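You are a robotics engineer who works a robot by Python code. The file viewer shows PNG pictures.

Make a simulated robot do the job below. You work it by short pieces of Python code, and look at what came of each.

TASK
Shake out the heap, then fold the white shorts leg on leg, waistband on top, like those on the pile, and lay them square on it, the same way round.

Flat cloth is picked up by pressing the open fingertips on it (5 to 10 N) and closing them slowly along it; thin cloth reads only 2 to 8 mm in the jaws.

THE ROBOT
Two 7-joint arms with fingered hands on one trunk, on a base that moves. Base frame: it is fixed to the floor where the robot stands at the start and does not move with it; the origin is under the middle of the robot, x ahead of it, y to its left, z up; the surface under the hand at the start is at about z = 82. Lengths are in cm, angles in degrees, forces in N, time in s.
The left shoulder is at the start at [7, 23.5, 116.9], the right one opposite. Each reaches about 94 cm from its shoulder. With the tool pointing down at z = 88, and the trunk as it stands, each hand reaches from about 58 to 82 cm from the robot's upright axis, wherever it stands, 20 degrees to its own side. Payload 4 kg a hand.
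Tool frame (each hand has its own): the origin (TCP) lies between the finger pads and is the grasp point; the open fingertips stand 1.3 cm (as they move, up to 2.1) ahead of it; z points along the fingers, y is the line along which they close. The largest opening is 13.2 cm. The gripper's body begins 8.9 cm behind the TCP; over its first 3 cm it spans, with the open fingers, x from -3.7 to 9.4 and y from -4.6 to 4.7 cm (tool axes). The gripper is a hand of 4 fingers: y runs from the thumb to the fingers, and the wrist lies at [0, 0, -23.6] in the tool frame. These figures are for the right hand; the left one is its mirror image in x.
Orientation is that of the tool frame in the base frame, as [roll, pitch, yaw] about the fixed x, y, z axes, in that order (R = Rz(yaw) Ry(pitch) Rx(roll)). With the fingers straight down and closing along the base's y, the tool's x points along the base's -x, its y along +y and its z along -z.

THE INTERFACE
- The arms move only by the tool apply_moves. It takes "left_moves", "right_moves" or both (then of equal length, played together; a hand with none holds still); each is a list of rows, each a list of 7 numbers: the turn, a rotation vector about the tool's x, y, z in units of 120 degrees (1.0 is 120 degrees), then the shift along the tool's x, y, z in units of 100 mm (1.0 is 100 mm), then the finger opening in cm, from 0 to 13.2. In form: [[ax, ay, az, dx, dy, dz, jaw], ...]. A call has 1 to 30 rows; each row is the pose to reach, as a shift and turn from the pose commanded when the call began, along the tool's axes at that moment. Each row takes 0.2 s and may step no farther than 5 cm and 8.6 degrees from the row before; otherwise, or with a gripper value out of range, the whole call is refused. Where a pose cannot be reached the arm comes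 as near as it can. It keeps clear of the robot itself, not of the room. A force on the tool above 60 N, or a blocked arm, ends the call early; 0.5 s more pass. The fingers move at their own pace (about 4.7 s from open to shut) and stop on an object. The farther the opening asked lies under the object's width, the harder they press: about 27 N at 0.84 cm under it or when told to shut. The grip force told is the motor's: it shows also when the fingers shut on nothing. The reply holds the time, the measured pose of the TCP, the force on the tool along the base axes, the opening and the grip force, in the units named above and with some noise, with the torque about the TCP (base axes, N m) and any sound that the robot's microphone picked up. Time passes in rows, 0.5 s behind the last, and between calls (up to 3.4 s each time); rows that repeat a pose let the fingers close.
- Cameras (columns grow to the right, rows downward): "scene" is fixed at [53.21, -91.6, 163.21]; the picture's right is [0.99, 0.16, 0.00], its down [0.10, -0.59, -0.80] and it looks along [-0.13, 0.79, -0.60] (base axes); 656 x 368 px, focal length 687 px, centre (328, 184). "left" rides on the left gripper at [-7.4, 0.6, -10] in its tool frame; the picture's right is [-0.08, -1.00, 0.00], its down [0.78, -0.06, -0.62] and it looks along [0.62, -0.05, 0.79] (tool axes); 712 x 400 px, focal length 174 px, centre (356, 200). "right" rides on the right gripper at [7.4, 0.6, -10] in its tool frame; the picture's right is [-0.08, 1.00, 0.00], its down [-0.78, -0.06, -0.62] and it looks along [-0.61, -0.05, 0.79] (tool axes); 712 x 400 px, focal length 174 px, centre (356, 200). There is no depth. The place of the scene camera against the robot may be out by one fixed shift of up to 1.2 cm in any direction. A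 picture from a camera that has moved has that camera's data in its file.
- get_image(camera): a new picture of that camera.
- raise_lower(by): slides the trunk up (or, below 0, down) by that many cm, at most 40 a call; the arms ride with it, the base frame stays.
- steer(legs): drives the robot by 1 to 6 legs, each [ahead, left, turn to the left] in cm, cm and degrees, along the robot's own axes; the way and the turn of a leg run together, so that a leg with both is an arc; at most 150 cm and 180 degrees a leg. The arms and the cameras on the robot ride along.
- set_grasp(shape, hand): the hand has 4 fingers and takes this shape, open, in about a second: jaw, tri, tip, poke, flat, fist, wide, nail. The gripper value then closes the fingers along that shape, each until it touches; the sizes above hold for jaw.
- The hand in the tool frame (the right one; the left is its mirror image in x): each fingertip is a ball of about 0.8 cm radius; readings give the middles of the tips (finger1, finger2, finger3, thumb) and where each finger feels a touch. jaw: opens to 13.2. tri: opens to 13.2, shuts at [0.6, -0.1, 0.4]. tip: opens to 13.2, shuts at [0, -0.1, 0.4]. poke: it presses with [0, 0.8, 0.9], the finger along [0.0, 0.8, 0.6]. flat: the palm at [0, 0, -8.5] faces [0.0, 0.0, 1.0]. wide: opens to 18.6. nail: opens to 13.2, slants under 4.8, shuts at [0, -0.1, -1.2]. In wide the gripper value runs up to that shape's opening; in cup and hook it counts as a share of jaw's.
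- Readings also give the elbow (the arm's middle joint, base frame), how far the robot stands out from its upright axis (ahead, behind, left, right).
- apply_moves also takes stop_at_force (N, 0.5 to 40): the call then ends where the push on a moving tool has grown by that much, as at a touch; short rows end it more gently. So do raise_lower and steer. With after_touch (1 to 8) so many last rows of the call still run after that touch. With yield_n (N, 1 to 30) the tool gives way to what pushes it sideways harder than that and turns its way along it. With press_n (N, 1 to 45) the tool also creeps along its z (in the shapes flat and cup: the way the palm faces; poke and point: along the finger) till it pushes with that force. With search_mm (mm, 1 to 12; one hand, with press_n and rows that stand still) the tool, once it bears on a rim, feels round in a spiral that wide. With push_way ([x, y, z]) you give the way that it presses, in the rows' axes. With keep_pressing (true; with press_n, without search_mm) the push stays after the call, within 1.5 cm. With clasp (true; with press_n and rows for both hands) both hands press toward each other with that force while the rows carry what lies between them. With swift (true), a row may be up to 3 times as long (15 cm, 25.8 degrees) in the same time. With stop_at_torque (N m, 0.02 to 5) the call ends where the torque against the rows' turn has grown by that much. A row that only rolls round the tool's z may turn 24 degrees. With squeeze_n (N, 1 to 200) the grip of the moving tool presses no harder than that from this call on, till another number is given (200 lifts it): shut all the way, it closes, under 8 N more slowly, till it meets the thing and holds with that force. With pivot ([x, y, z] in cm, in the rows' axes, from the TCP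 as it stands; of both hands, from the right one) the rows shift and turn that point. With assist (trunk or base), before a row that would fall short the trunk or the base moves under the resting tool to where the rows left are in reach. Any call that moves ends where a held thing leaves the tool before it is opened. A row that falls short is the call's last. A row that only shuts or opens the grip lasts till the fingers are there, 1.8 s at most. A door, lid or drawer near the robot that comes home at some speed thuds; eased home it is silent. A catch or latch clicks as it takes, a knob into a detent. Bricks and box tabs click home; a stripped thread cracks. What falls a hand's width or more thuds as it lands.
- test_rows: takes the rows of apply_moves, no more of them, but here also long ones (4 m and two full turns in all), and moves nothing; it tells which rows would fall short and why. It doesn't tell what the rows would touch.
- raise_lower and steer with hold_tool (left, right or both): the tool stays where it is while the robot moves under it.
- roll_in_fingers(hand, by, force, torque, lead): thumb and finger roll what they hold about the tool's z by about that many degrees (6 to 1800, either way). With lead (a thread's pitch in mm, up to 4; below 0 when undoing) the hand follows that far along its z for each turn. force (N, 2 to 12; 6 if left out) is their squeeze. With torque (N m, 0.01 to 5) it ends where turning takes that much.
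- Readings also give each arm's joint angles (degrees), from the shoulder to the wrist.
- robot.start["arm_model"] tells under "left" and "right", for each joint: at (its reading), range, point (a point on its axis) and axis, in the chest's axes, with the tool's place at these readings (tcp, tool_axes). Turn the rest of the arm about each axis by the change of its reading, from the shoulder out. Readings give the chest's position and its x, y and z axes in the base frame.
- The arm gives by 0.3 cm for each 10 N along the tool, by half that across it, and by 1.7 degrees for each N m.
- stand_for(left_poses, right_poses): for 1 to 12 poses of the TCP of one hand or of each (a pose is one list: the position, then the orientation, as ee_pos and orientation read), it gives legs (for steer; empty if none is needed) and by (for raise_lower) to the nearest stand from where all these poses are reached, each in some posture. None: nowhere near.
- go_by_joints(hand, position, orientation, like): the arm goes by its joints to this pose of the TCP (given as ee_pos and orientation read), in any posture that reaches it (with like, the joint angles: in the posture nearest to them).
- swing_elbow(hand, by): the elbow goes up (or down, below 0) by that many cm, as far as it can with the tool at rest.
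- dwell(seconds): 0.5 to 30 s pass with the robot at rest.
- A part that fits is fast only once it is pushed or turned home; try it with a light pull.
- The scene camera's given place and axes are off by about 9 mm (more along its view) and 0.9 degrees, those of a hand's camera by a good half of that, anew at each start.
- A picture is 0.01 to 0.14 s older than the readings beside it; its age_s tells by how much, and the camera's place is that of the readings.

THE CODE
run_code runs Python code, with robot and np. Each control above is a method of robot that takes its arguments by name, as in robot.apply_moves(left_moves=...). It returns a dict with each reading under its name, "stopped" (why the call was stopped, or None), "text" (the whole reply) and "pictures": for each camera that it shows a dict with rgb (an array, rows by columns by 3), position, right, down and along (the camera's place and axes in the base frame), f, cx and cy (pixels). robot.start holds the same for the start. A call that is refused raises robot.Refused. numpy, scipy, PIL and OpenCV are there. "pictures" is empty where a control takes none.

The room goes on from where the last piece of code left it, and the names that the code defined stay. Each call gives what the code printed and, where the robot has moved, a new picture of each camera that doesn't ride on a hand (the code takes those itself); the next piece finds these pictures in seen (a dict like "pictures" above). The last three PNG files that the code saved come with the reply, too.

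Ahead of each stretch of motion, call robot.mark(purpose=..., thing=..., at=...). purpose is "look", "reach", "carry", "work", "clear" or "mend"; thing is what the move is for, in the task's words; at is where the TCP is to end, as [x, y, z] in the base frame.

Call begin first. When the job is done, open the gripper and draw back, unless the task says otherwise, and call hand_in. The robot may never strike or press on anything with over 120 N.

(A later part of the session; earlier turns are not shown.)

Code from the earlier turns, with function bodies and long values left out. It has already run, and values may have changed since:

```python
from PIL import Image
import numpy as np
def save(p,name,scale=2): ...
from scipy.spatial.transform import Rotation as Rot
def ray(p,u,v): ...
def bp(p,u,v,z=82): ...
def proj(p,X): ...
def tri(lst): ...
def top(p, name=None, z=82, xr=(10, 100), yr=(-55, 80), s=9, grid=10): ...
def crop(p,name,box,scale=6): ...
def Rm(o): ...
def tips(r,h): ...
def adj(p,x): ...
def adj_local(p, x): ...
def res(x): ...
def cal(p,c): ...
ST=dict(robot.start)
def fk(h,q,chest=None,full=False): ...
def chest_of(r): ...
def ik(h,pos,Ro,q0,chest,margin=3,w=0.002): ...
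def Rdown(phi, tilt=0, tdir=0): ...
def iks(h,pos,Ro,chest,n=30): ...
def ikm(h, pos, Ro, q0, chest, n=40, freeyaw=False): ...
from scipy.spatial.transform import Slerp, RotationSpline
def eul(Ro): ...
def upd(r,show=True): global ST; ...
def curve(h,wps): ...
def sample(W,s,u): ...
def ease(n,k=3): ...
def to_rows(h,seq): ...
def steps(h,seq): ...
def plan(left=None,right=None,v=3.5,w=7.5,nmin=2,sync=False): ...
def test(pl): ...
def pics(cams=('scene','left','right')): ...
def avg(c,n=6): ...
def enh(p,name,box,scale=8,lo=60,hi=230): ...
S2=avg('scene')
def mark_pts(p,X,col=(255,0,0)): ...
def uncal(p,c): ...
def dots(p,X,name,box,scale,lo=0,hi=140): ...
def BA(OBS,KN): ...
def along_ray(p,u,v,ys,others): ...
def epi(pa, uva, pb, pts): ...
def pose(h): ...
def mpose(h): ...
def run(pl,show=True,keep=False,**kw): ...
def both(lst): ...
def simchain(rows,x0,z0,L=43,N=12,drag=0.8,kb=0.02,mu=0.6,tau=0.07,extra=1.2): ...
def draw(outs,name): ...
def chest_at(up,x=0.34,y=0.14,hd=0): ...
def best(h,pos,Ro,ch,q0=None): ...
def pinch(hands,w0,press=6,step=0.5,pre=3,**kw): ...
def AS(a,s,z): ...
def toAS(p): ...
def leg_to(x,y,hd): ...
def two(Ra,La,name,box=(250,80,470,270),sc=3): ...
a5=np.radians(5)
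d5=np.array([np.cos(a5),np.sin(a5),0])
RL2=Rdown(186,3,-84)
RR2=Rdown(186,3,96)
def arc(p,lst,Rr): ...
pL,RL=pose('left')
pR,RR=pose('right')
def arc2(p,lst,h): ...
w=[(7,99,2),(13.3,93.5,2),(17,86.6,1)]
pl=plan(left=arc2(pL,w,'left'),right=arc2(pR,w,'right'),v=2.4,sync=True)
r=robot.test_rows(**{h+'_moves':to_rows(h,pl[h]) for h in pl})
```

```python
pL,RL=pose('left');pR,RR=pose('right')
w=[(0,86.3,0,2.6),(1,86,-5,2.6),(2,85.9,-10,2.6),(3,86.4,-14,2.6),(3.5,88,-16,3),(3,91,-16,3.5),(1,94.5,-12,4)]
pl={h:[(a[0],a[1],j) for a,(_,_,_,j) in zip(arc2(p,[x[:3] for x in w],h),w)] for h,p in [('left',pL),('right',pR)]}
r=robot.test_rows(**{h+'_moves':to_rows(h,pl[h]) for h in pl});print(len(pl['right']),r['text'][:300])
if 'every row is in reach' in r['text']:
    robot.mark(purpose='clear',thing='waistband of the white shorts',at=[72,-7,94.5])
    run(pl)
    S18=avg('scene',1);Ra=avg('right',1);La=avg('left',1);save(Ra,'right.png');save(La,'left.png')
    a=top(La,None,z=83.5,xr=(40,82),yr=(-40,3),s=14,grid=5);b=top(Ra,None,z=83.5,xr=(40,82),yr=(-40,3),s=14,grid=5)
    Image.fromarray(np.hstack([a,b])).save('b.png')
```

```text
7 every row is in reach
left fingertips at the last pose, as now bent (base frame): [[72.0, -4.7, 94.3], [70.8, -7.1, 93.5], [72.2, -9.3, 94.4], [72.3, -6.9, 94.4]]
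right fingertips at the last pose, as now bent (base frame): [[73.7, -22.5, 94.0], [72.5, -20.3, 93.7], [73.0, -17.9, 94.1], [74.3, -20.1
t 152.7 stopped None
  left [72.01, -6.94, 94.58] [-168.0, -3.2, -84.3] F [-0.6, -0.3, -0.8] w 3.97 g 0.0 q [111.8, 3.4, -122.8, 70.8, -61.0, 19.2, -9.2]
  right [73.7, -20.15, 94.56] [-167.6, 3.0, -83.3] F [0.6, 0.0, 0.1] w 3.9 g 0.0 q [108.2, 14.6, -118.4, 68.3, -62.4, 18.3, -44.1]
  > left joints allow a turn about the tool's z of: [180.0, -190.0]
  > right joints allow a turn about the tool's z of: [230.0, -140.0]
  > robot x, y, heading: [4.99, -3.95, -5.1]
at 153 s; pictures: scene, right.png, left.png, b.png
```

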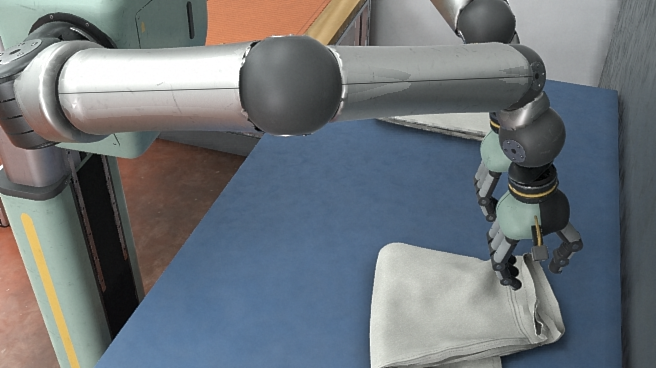

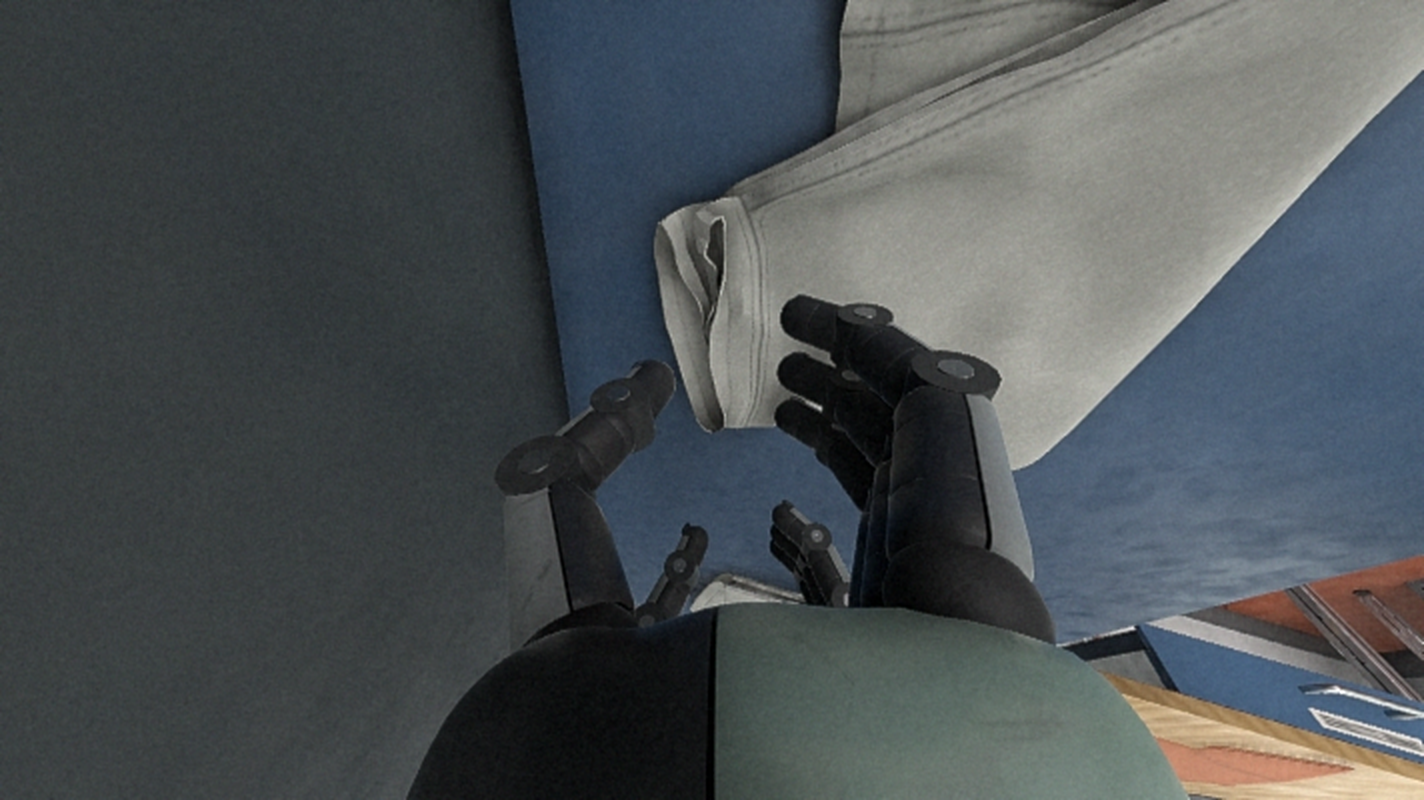

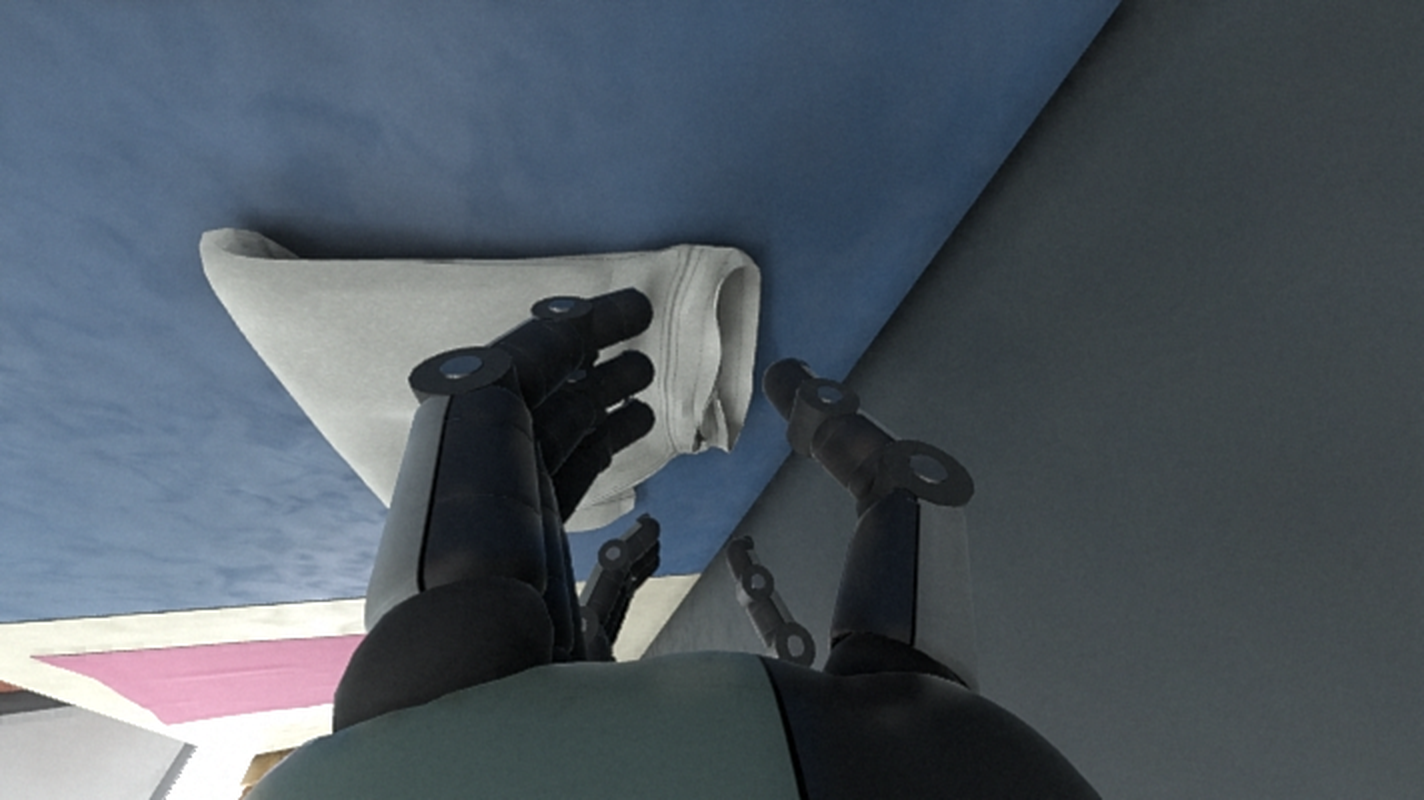

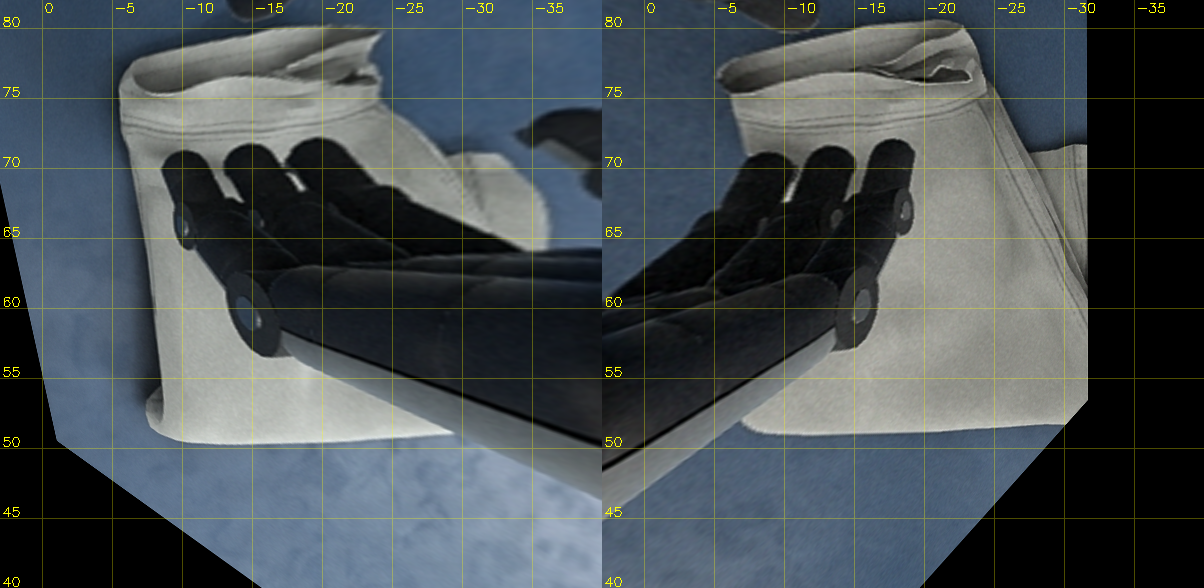

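```python
robot.mark(purpose='reach',thing='fold edge of the folded shorts',at=[53.5,-11.5,84])
pl=plan(left=[([53,-11.3,94],Rdown(183,3,0),5.2)],right=[([54,-29,94],Rdown(183,3,0),5.2)],v=3.5)
r=robot.test_rows(**{h+'_moves':to_rows(h,pl[h]) for h in pl});print(len(pl['right']),r['text'][:30])
if 'every row is in reach' in r['text']:
    run(pl)
    S19=avg('scene',3);R19=avg('right',3);L19=avg('left',3);save(R19,'right.png');save(L19,'left.png')
    a=top(L19,None,z=84,xr=(42,84),yr=(-42,2),s=15,grid=5);b=top(R19,None,z=84,xr=(42,84),yr=(-42,2),s=15,grid=5)
    Image.fromarray(np.hstack([a,b])).save('b.png')
```

```text
10 every row is in reach
left fin
t 155.9 stopped None
  left [53.0, -11.31, 93.83] [-176.9, 0.0, -87.2] F [0.3, -0.2, 0.4] w 5.1 g 0.1 q [113.9, 4.1, -111.4, 98.7, -67.7, 17.4, 11.9]
  right [54.05, -28.98, 94.03] [-177.0, -0.3, -86.9] F [0.4, -0.1, 0.5] w 5.06 g 0.0 q [116.6, 39.2, -117.8, 111.4, -71.8, 12.2, -28.4]
  > left joints allow a turn about the tool's z of: [200.0, -160.0]
  > right joints allow a turn about the tool's z of: [200.0, -150.0]
  > robot x, y, heading: [4.99, -3.95, -5.1]
at 156 s; pictures: scene, right.png, left.png, b.png
```

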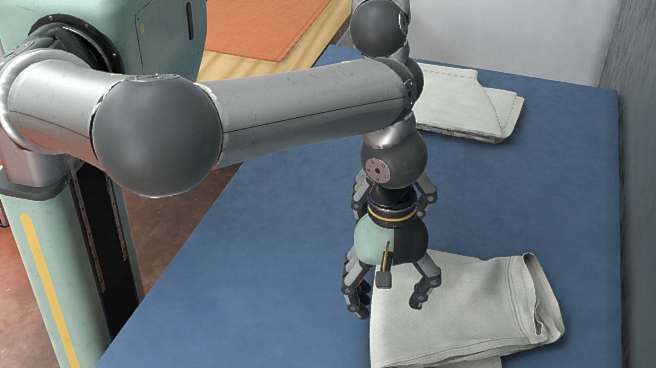

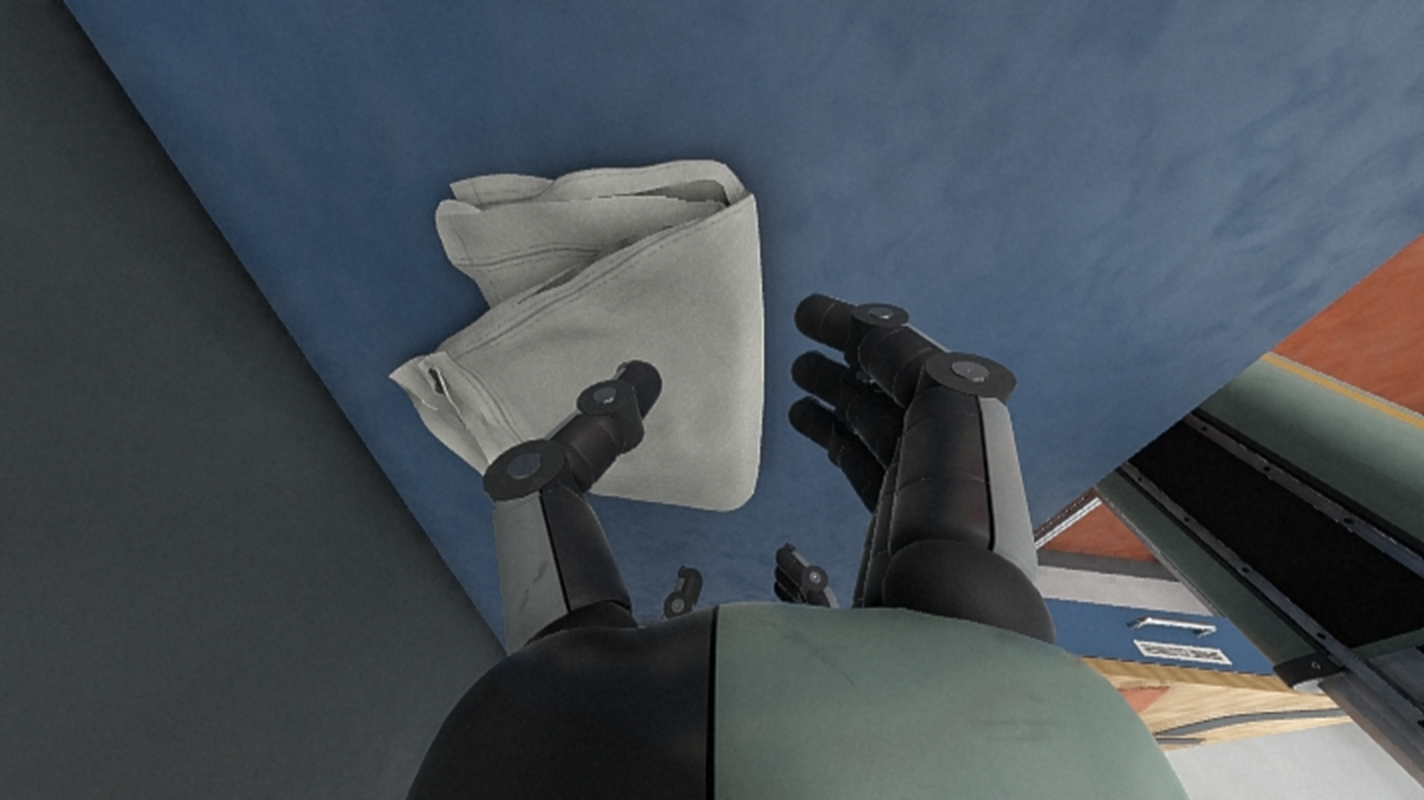

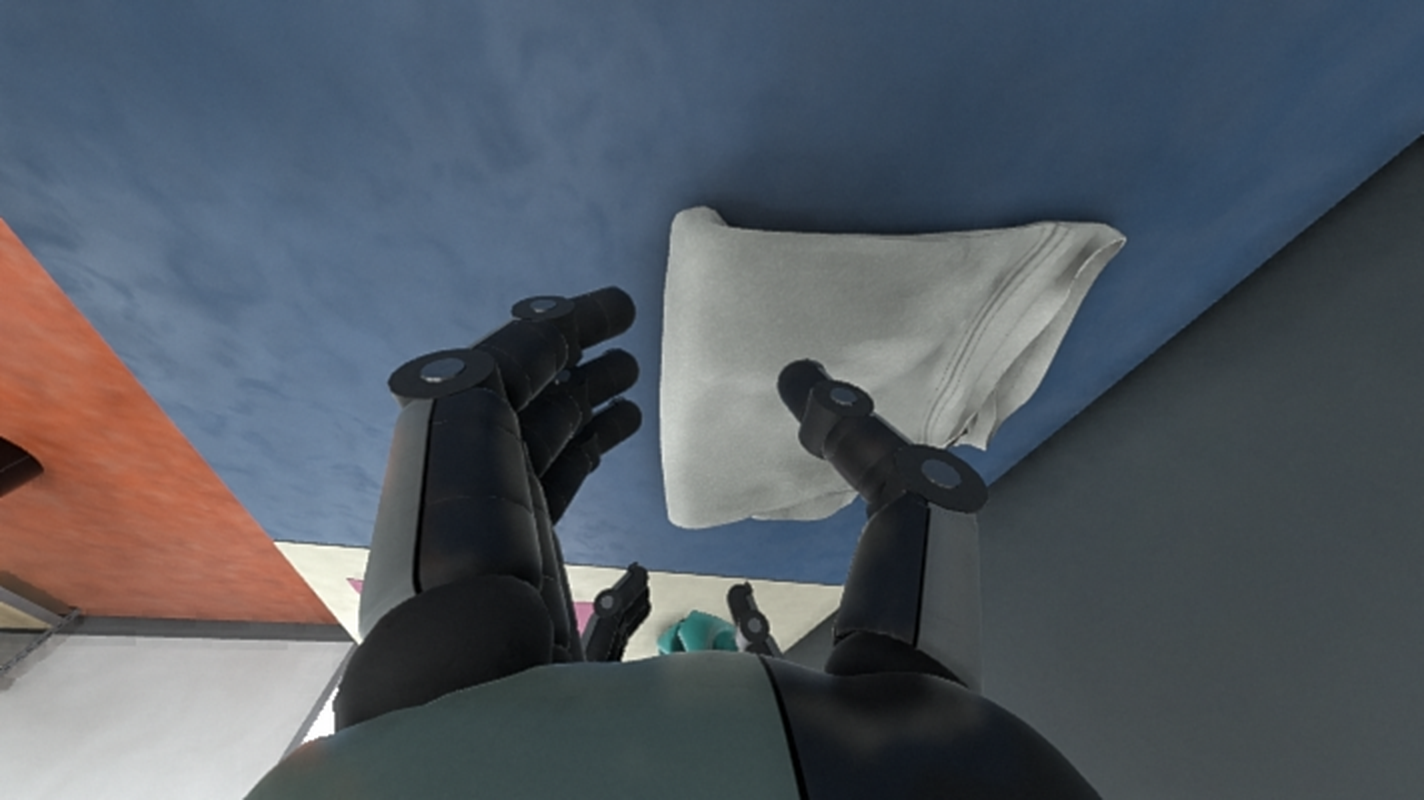

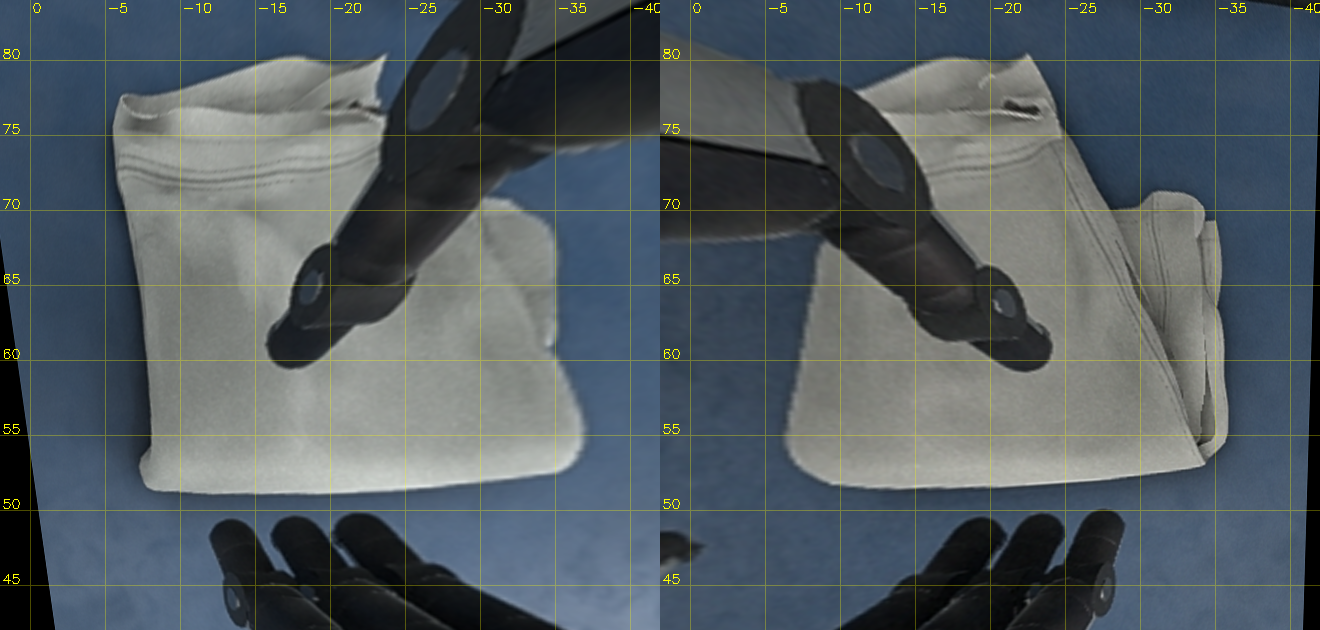

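```python
Rg=Rdown(183,5,3)
pl=plan(left=[([53.3,-11.5,87.5],Rg,5.2),([53.3,-11.5,84.1],Rg,5.2)],right=[([54.4,-29,87.5],Rg,5.2),([54.4,-29,84.1],Rg,5.2)],v=2.2,sync=True)
run(pl)
Ra=avg('right',1);La=avg('left',1);two(Ra,La,'a.png')
if not ST['stopped']:
    pinch(['left','right'],5.2,press=7,squeeze_n=20)
    Ra=avg('right',1);La=avg('left',1);two(Ra,La,'b.png',(250,70,470,290),3)
```

```text
t 157.9 stopped None
  left [53.32, -11.48, 84.08] [-175.0, 0.2, -86.8] F [0.2, -0.2, 2.5] w 5.12 g 0.0 q [104.4, 0.6, -118.4, 95.7, -61.9, 6.6, 12.5]
  right [54.3, -29.03, 84.13] [-175.2, 0.2, -87.3] F [0.3, 0.1, 1.1] w 5.07 g 0.0 q [105.5, 38.6, -122.1, 109.1, -62.6, 0.0, -29.6]
  > left joints allow a turn about the tool's z of: [200.0, -170.0]
  > right joints allow a turn about the tool's z of: [200.0, -150.0]
  > robot x, y, heading: [4.99, -3.95, -5.1]
t 163.0 stopped None
  left [53.26, -11.53, 83.92] [-175.0, 0.1, -86.9] F [-1.1, -1.5, 8.1] w 1.81 g 20.2 q [104.0, 0.5, -118.5, 95.3, -61.7, 6.5, 12.2]
  right [54.39, -28.93, 83.61] [-174.9, 0.3, -87.3] F [-1.9, 1.4, 8.6] w 1.5 g 19.7 q [104.6, 38.4, -122.1, 108.4, -62.0, -0.5, -30.0]
  > left joints allow a turn about the tool's z of: [200.0, -170.0]
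  > right joints allow a turn about the tool's z of: [210.0, -150.0]
  > robot x, y, heading: [4.98, -3.95, -5.1]
left [[-2.26, 1.37, 0.41], [0.02, 1.6, 0.37], [2.35, 1.33, 0.36], [0.09, -1.09, -0.04]]
right [[2.32, 1.25, 0.4], [-0.03, 1.67, 0.52], [-2.26, 1.4, 0.37], [0.0, -0.88, 0.03]]
at 163 s; pictures: scene, a.png, b.png
```

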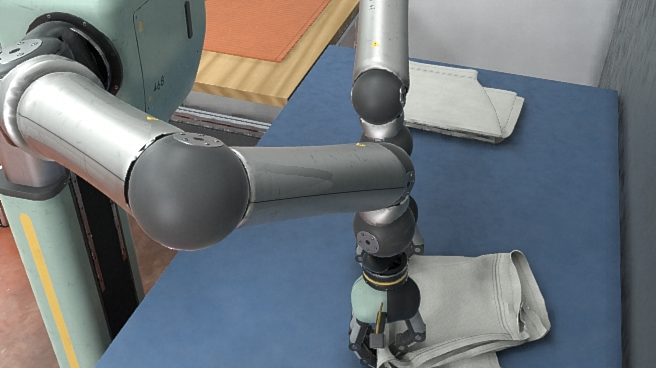

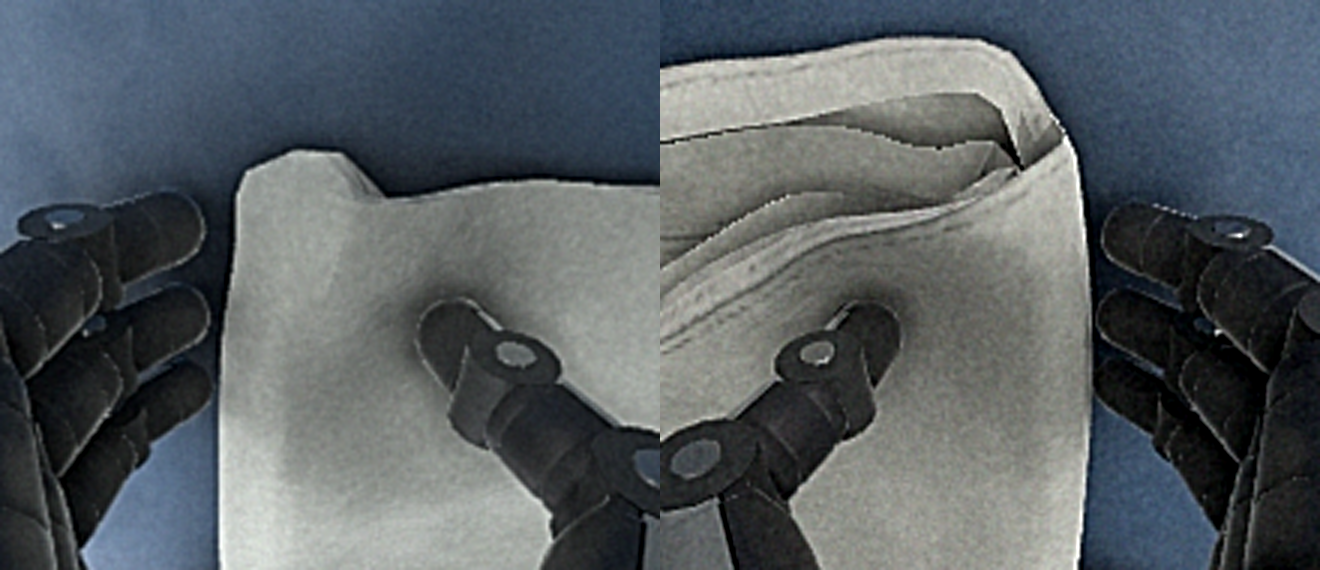

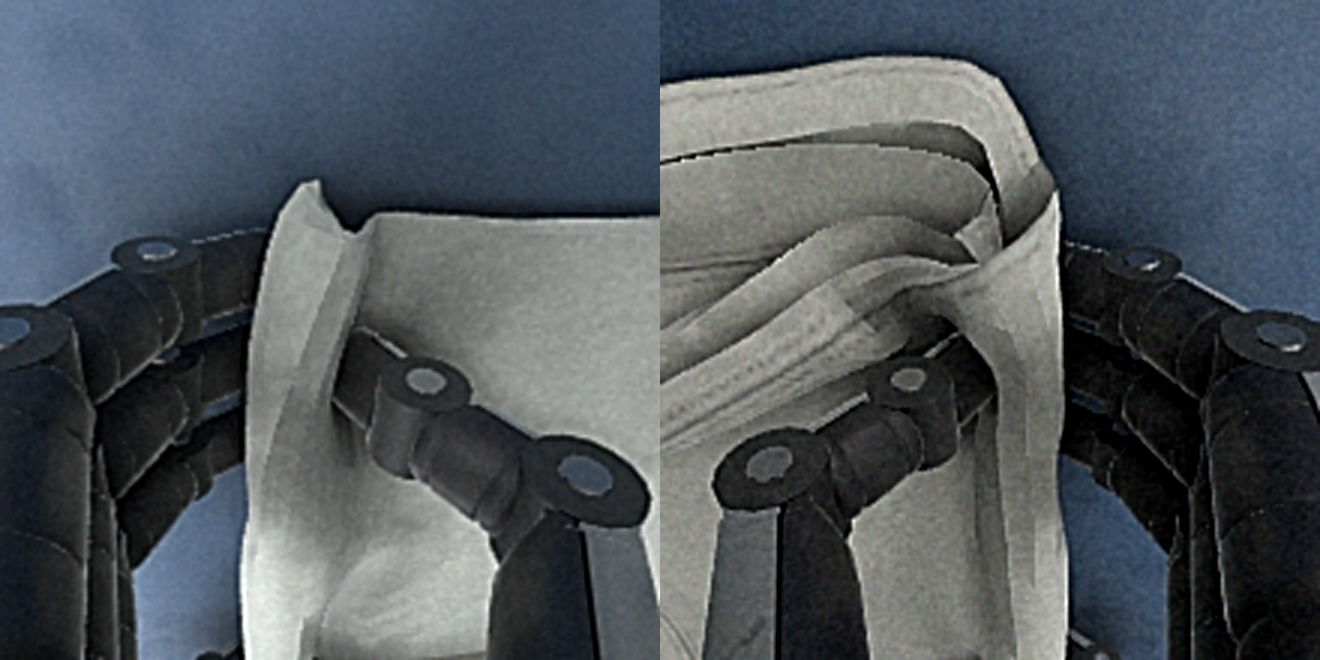

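```python
pL,RL=pose('left');pR,RR=pose('right');a3=np.radians(3);d3=np.array([np.cos(a3),np.sin(a3),0])
w=[(1,89,10),(4,100,22),(8,113,35)]
pl=plan(left=[(np.r_[(pL+t*d3)[:2],z],Rdown(183,tl,3),0) for t,z,tl in w],right=[(np.r_[(pR+t*d3)[:2],z],Rdown(183,tl,3),0) for t,z,tl in w],v=2.6,sync=True)
r=robot.test_rows(**{h+'_moves':to_rows(h,pl[h]) for h in pl});print(len(pl['right']),r['text'][:30])
if 'every row is in reach' in r['text']:
    robot.mark(purpose='carry',thing='folded white shorts to the pile',at=[50.3,35.6,88])
    run(pl)
    S20=avg('scene',1);R20=avg('right',1);L20=avg('left',1);save(R20,'right.png');save(L20,'left.png');enh(S20,'c.png',(370,80,550,368),4,20,255)
```

```text
15 every row is in reach
left fin
t 166.5 stopped None
  left [61.29, -11.04, 112.8] [-145.1, 0.1, -87.2] F [-1.3, -2.1, -2.8] w 1.1 g 20.0 q [139.4, 1.4, -113.1, 102.2, -69.3, 10.4, 15.5]
  right [62.51, -28.46, 112.67] [-145.1, 0.0, -86.9] F [0.2, 1.7, -0.7] w 1.2 g 19.8 q [131.3, 45.8, -108.6, 116.7, -71.2, -0.6, -26.8]
  > left joints allow a turn about the tool's z of: [200.0, -160.0]
  > right joints allow a turn about the tool's z of: [200.0, -150.0]
  > robot x, y, heading: [4.99, -3.95, -5.1]
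at 167 s; pictures: scene, right.png, left.png, c.png
```

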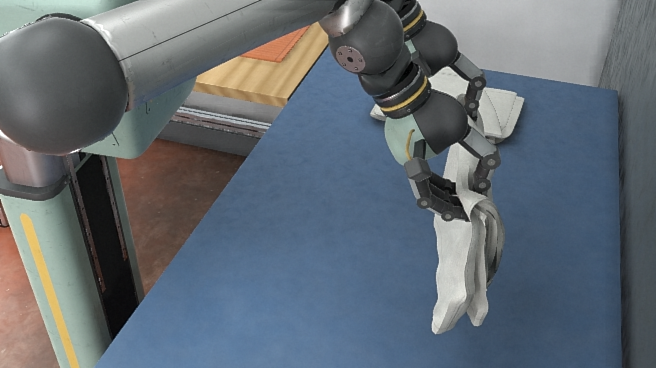

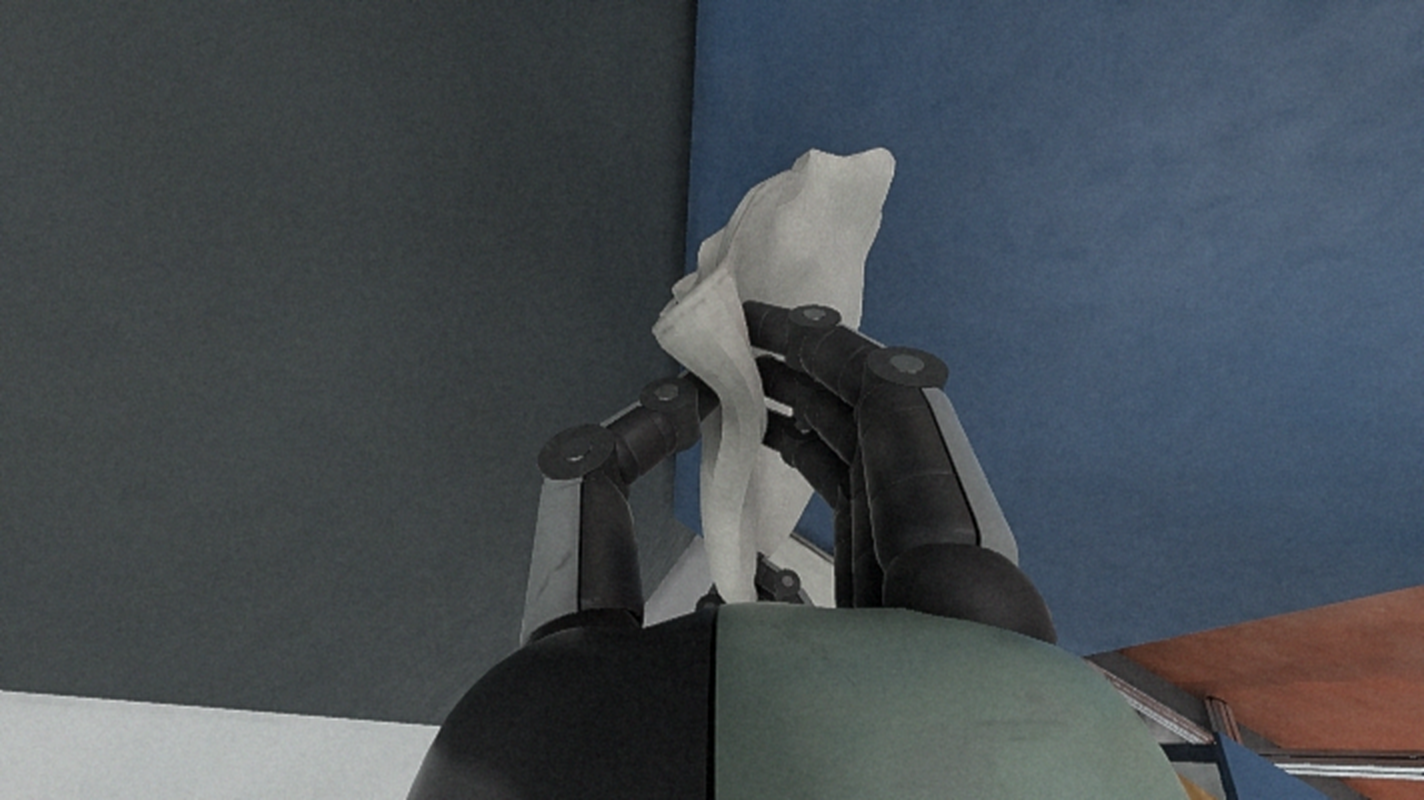

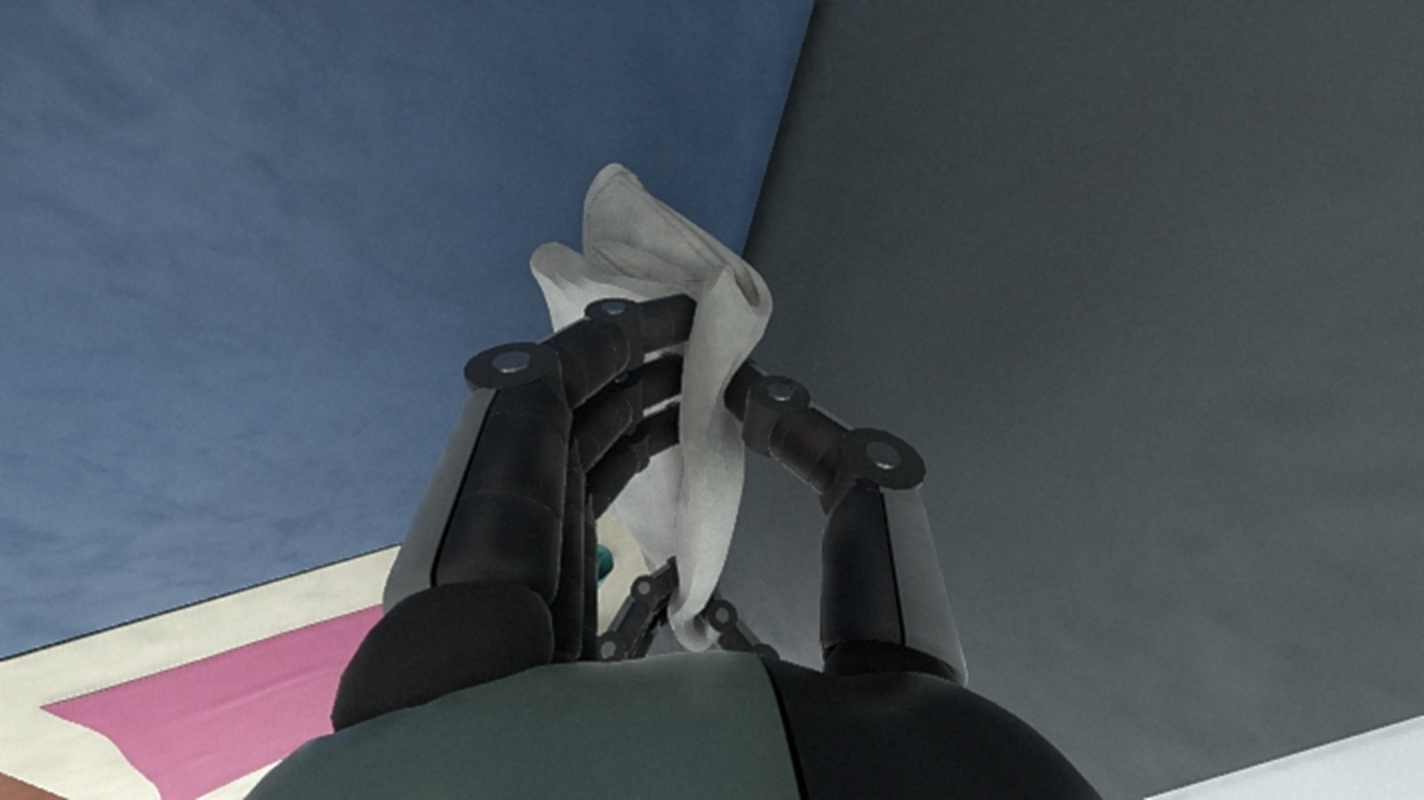

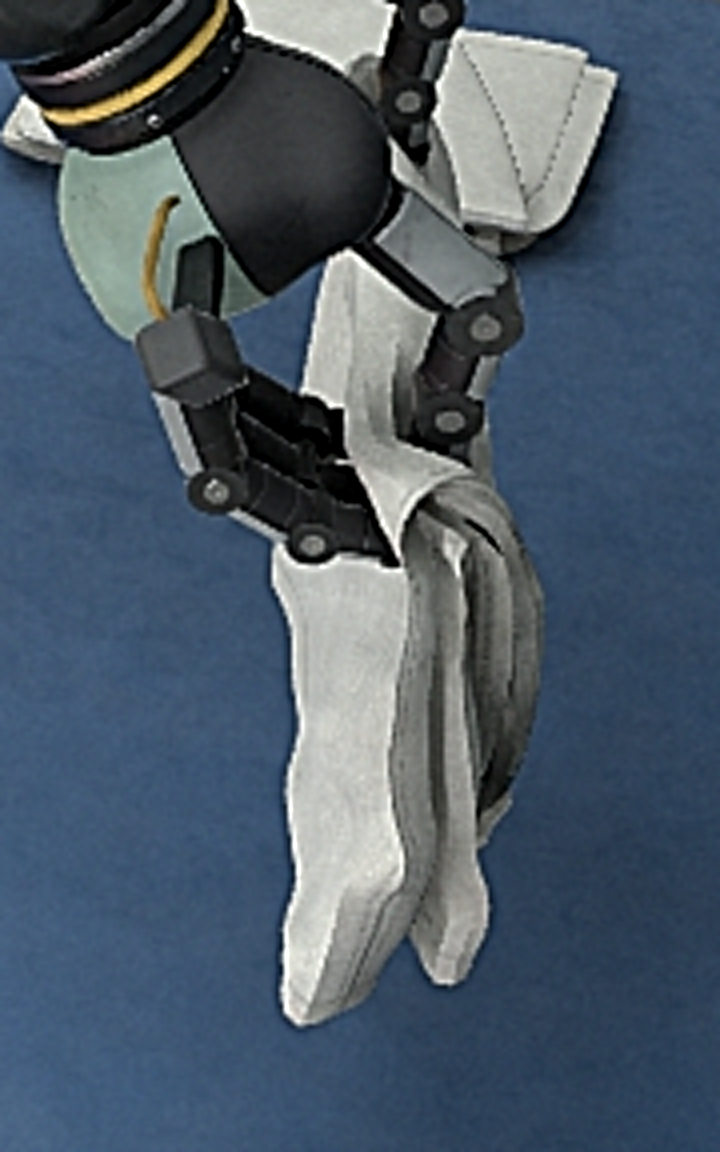

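```python
for z in [10,20,30]: print('rail',z,bp(S2,172,113,z),bp(S2,265,134,z))
print('wood edge',bp(S2,283,105,82),bp(S2,100,75,82))
ap=np.radians(80.8);V=np.array([np.cos(ap),np.sin(ap)]);U=np.array([V[1],-V[0]]);A0=np.array([46.3,33.5])
def PV(u,v,z): return np.r_[A0+u*U+v*V,z]
sep=np.linalg.norm(pose('left')[0][:2]-pose('right')[0][:2]);print(sep)
uL=3.9;uR=uL+sep
for b in [(6,5,40),(6,5,45),(7,6,48)]:
  for up in [4]:
    ch=chest_at(up,*b)
    for v,z,tl in [(28,113,40),(20,104,40),(3,88,30)]:
        o=[]
        for h,u in [('left',uL),('right',uR)]:
            q,e,m=best(h,PV(u,v,z),Rdown(260.8,tl,80.8),ch,np.array(ST[h+'_joint angles']));o+=[h[0],q.round(0),round(e,1),round(m),fk(h,q,ch,True)[2][3].round(0)]
        print(b,v,*o)
```

```text
rail 10 [-47.4 141.7  10. ] [ -5.1 132.   10. ]
rail 20 [-40.6 126.3  20. ] [ -1.1 117.3  20. ]
rail 30 [-33.8 110.9  30. ] [  2.9 102.5  30. ]
wood edge [25.  37.9 82. ] [-21.7  44.9  82. ]
17.462668753658477
(6, 5, 40) 28 l [ 126.   -9. -135.   59.  -76.   17.   10.] 0.0 8 [ 23.  40. 139.] r [ 112.    2. -127.   35.  -36.   40.  -68.] 0.0 20 [ 50.  14. 133.]
(6, 5, 40) 20 l [ 125.  -12. -133.   75.  -74.   12.   29.] 0.0 10 [ 24.  38. 138.] r [ 110.   23. -116.   69.  -38.   16.  -72.] 0.0 31 [ 58.   3. 131.]
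(6, 5, 40) 3 l [ 108.  -21. -124.   79.  -77.    5.   48.] 0.0 2 [ 29.  36. 129.] r [ 104.   43. -123.   95.  -36.    2.  -77.] 0.0 24 [ 61.  -8. 126.]
(6, 5, 45) 28 l [ 123.  -17. -134.   48.  -77.   19.    4.] 0.0 6 [ 23.  38. 137.] r [ 114.   12. -120.   45.  -43.   31.  -73.] 0.0 27 [ 53.  12. 134.]
(6, 5, 45) 20 l [ 123.  -18. -131.   67.  -74.   12.   25.] 0.0 5 [ 23.  37. 137.] r [ 112.   32. -118.   76.  -38.   13.  -71.] 0.0 29 [ 59.   3. 131.]
(6, 5, 45) 3 l [ 103.  -21. -115.   75.  -82.   -4.   41.] 1.2 2 [ 27.  38. 127.] r [ 102.   53. -118.   99.  -41.   -1.  -79.] 0.0 29 [ 62.  -9. 124.]
(7, 6, 48) 28 l [ 124.  -20. -133.   48.  -76.   20.    5.] 0.0 3 [ 23.  38. 137.] r [ 118.   21. -122.   58.  -42.   26.  -69.] 0.0 25 [ 57.  11. 135.]
(7, 6, 48) 20 l [ 123.  -21. -128.   67.  -75.   12.   24.] 0.0 2 [ 23.  37. 136.] r [ 114.   39. -118.   83.  -40.    9.  -70.] 0.0 29 [ 61.   2. 131.]
(7, 6, 48) 3 l [ 102.  -21. -113.   78.  -82.   -6.   41.] 2.4 2 [ 26.  40. 126.] r [ 102.   60. -117.  105.  -43.   -4.  -80.] 0.0 30 [ 63.  -9. 124.]
at 167 s; pictures: none, as the robot has not moved
```

```python
for b in [(7,6,30),(7,6,34),(7,7,36)]:
    ch=chest_at(4,*b)
    for v,z,tl in [(29,113,45),(20,104,42),(10,94,33),(3,88,25),(-3,92,15)]:
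        o=[]
        for h,u in [('left',uL),('right',uR)]:
            q,e,m=best(h,PV(u,v,z),Rdown(260.8,tl,80.8),ch,np.array(ST[h+'_joint angles']));o+=[h[0],q.round(0),round(e,1),round(m)]
        print(b,v,*o)
```

```text
(7, 6, 30) 29 l [ 133.    4. -139.   80.  -77.    9.   22.] 0.0 7 r [ 107.  -14. -134.   21.  -21.   46.  -58.] 0.0 9
(7, 6, 30) 20 l [ 130.   -3. -137.   92.  -74.   10.   41.] 0.0 10 r [ 107.   10. -114.   62.  -35.   18.  -74.] 0.0 33
(7, 6, 30) 10 l [ 122.   -7. -133.   96.  -71.   10.   54.] 0.0 13 r [ 105.   21. -119.   79.  -36.   12.  -74.] 0.0 28
(7, 6, 30) 3 l [ 115.   -9. -129.   95.  -68.    9.   59.] 0.0 14 r [ 103.   25. -121.   85.  -40.    9.  -76.] 0.0 26
(7, 6, 30) -3 l [ 120.   -6. -122.   98.  -65.   18.   60.] 0.0 17 r [ 110.   27. -121.   89.  -53.   15.  -76.] 0.0 26
(7, 6, 34) 29 l [ 131.   -1. -137.   75.  -76.   11.   20.] 0.0 8 r [ 111.   -4. -128.   36.  -26.   37.  -62.] 0.0 19
(7, 6, 34) 20 l [ 129.   -7. -135.   87.  -74.   10.   38.] 0.0 10 r [ 109.   17. -117.   68.  -33.   16.  -71.] 0.0 30
(7, 6, 34) 10 l [ 121.  -11. -131.   91.  -71.   10.   50.] 0.0 12 r [ 106.   27. -119.   84.  -37.    9.  -74.] 0.0 28
(7, 6, 34) 3 l [ 114.  -13. -127.   91.  -69.    9.   55.] 0.0 10 r [ 104.   31. -122.   89.  -41.    7.  -75.] 0.0 25
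(7, 6, 34) -3 l [ 118.  -10. -120.   94.  -67.   18.   57.] 0.0 13 r [ 111.   33. -121.   94.  -55.   13.  -75.] 0.0 26
(7, 7, 36) 29 l [ 131.   -5. -137.   73.  -76.   12.   20.] 0.0 8 r [ 111.    4. -117.   43.  -36.   30.  -71.] 0.0 27
(7, 7, 36) 20 l [ 128.  -10. -134.   85.  -74.   11.   38.] 0.0 10 r [ 110.   22. -116.   73.  -34.   14.  -71.] 0.0 31
(7, 7, 36) 10 l [ 120.  -14. -130.   89.  -71.   11.   50.] 0.0 9 r [ 107.   32. -119.   88.  -38.    7.  -74.] 0.0 28
(7, 7, 36) 3 l [ 113.  -16. -126.   88.  -70.   10.   55.] 0.0 7 r [ 105.   36. -122.   93.  -41.    5.  -76.] 0.0 25
(7, 7, 36) -3 l [ 118.  -14. -119.   92.  -67.   18.   56.] 0.0 9 r [ 112.   38. -122.   97.  -56.   12.  -75.] 0.0 25
at 167 s; pictures: none, as the robot has not moved
```

```python
upd(robot.steer(legs=[leg_to(7,6,34)]))
R1_=Rdown(260.8,45,80.8)
mid=lambda u:PV(u,29,113.5)
pL,RL=pose('left');pR,RR=pose('right')
c0=(pL+pR)/2;c1=(mid(uL)+mid(uR))/2;h0=np.arctan2(*(pR-pL)[1::-1]);h1=np.arctan2(U[1],U[0])
sl=Slerp([0,1],Rot.from_matrix([RL,R1_]));sr=Slerp([0,1],Rot.from_matrix([RR,R1_]))
pl={'left':[],'right':[]}
for t in ease(15,5):
    c=c0+(c1-c0)*t;a=h0+(h1-h0)*t;e=np.array([np.cos(a),np.sin(a),0])*sep/2
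    pl['left'].append((c-e,sl(min(t,1)).as_matrix(),0));pl['right'].append((c+e,sr(min(t,1)).as_matrix(),0))
print(steps('left',pl['left']),steps('right',pl['right']))
r=robot.test_rows(**{h+'_moves':to_rows(h,pl[h]) for h in pl});print(len(pl['right']),r['text'][:300])
if 'every row is in reach' in r['text']:
    run(pl)
    S21=avg('scene',1);R21=avg('right',1);L21=avg('left',1);save(R21,'right.png');save(L21,'left.png')
```

```text
t 172.2 stopped None
  left [54.8, 36.3, 112.8] [-145.0, 0.2, -47.6] F [0.5, -2.3, -3.2] w 1.09 g 20.2 q [139.5, 1.4, -113.1, 102.2, -69.3, 10.3, 15.5]
  right [66.85, 23.69, 112.61] [-145.1, -0.2, -47.2] F [-0.7, 1.6, -0.8] w 1.2 g 19.6 q [131.3, 45.7, -108.7, 116.8, -71.3, -0.7, -26.8]
  > robot x, y, heading: [6.58, 5.69, 34.6]
(np.float64(2.5512924903132532), np.float64(3.9616722715853765)) (np.float64(3.5712372815036773), np.float64(3.9288920270916305))
15 every row is in reach
left fingertips at the last pose, as now bent (base frame): [[52.4, 61.5, 112.4], [54.6, 61.0, 112.1], [56.9, 60.7, 112.3], [54.9, 62.5, 114.0]]
right fingertips at the last pose, as now bent (base frame): [[74.2, 58.0, 112.4], [71.9, 58.1, 112.0], [69.7, 58.7, 112.4], [72.1, 5
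t 176.0 stopped None
  left [54.75, 61.79, 113.38] [-135.0, 0.0, -9.1] F [1.9, -1.6, -2.9] w 1.06 g 19.6 q [131.9, -1.3, -136.4, 75.3, -76.5, 10.3, 19.6]
  right [72.08, 59.09, 113.47] [-135.2, -0.1, -9.1] F [-2.1, 0.5, -0.7] w 1.18 g 20.5 q [109.5, -2.6, -115.1, 33.0, -39.9, 32.5, -75.9]
  > left joints allow a turn about the tool's z of: [190.0, -150.0]
  > right joints allow a turn about the tool's z of: [260.0, -130.0]
  > robot x, y, heading: [6.58, 5.69, 34.6]
at 177 s; pictures: scene, right.png, left.png
```

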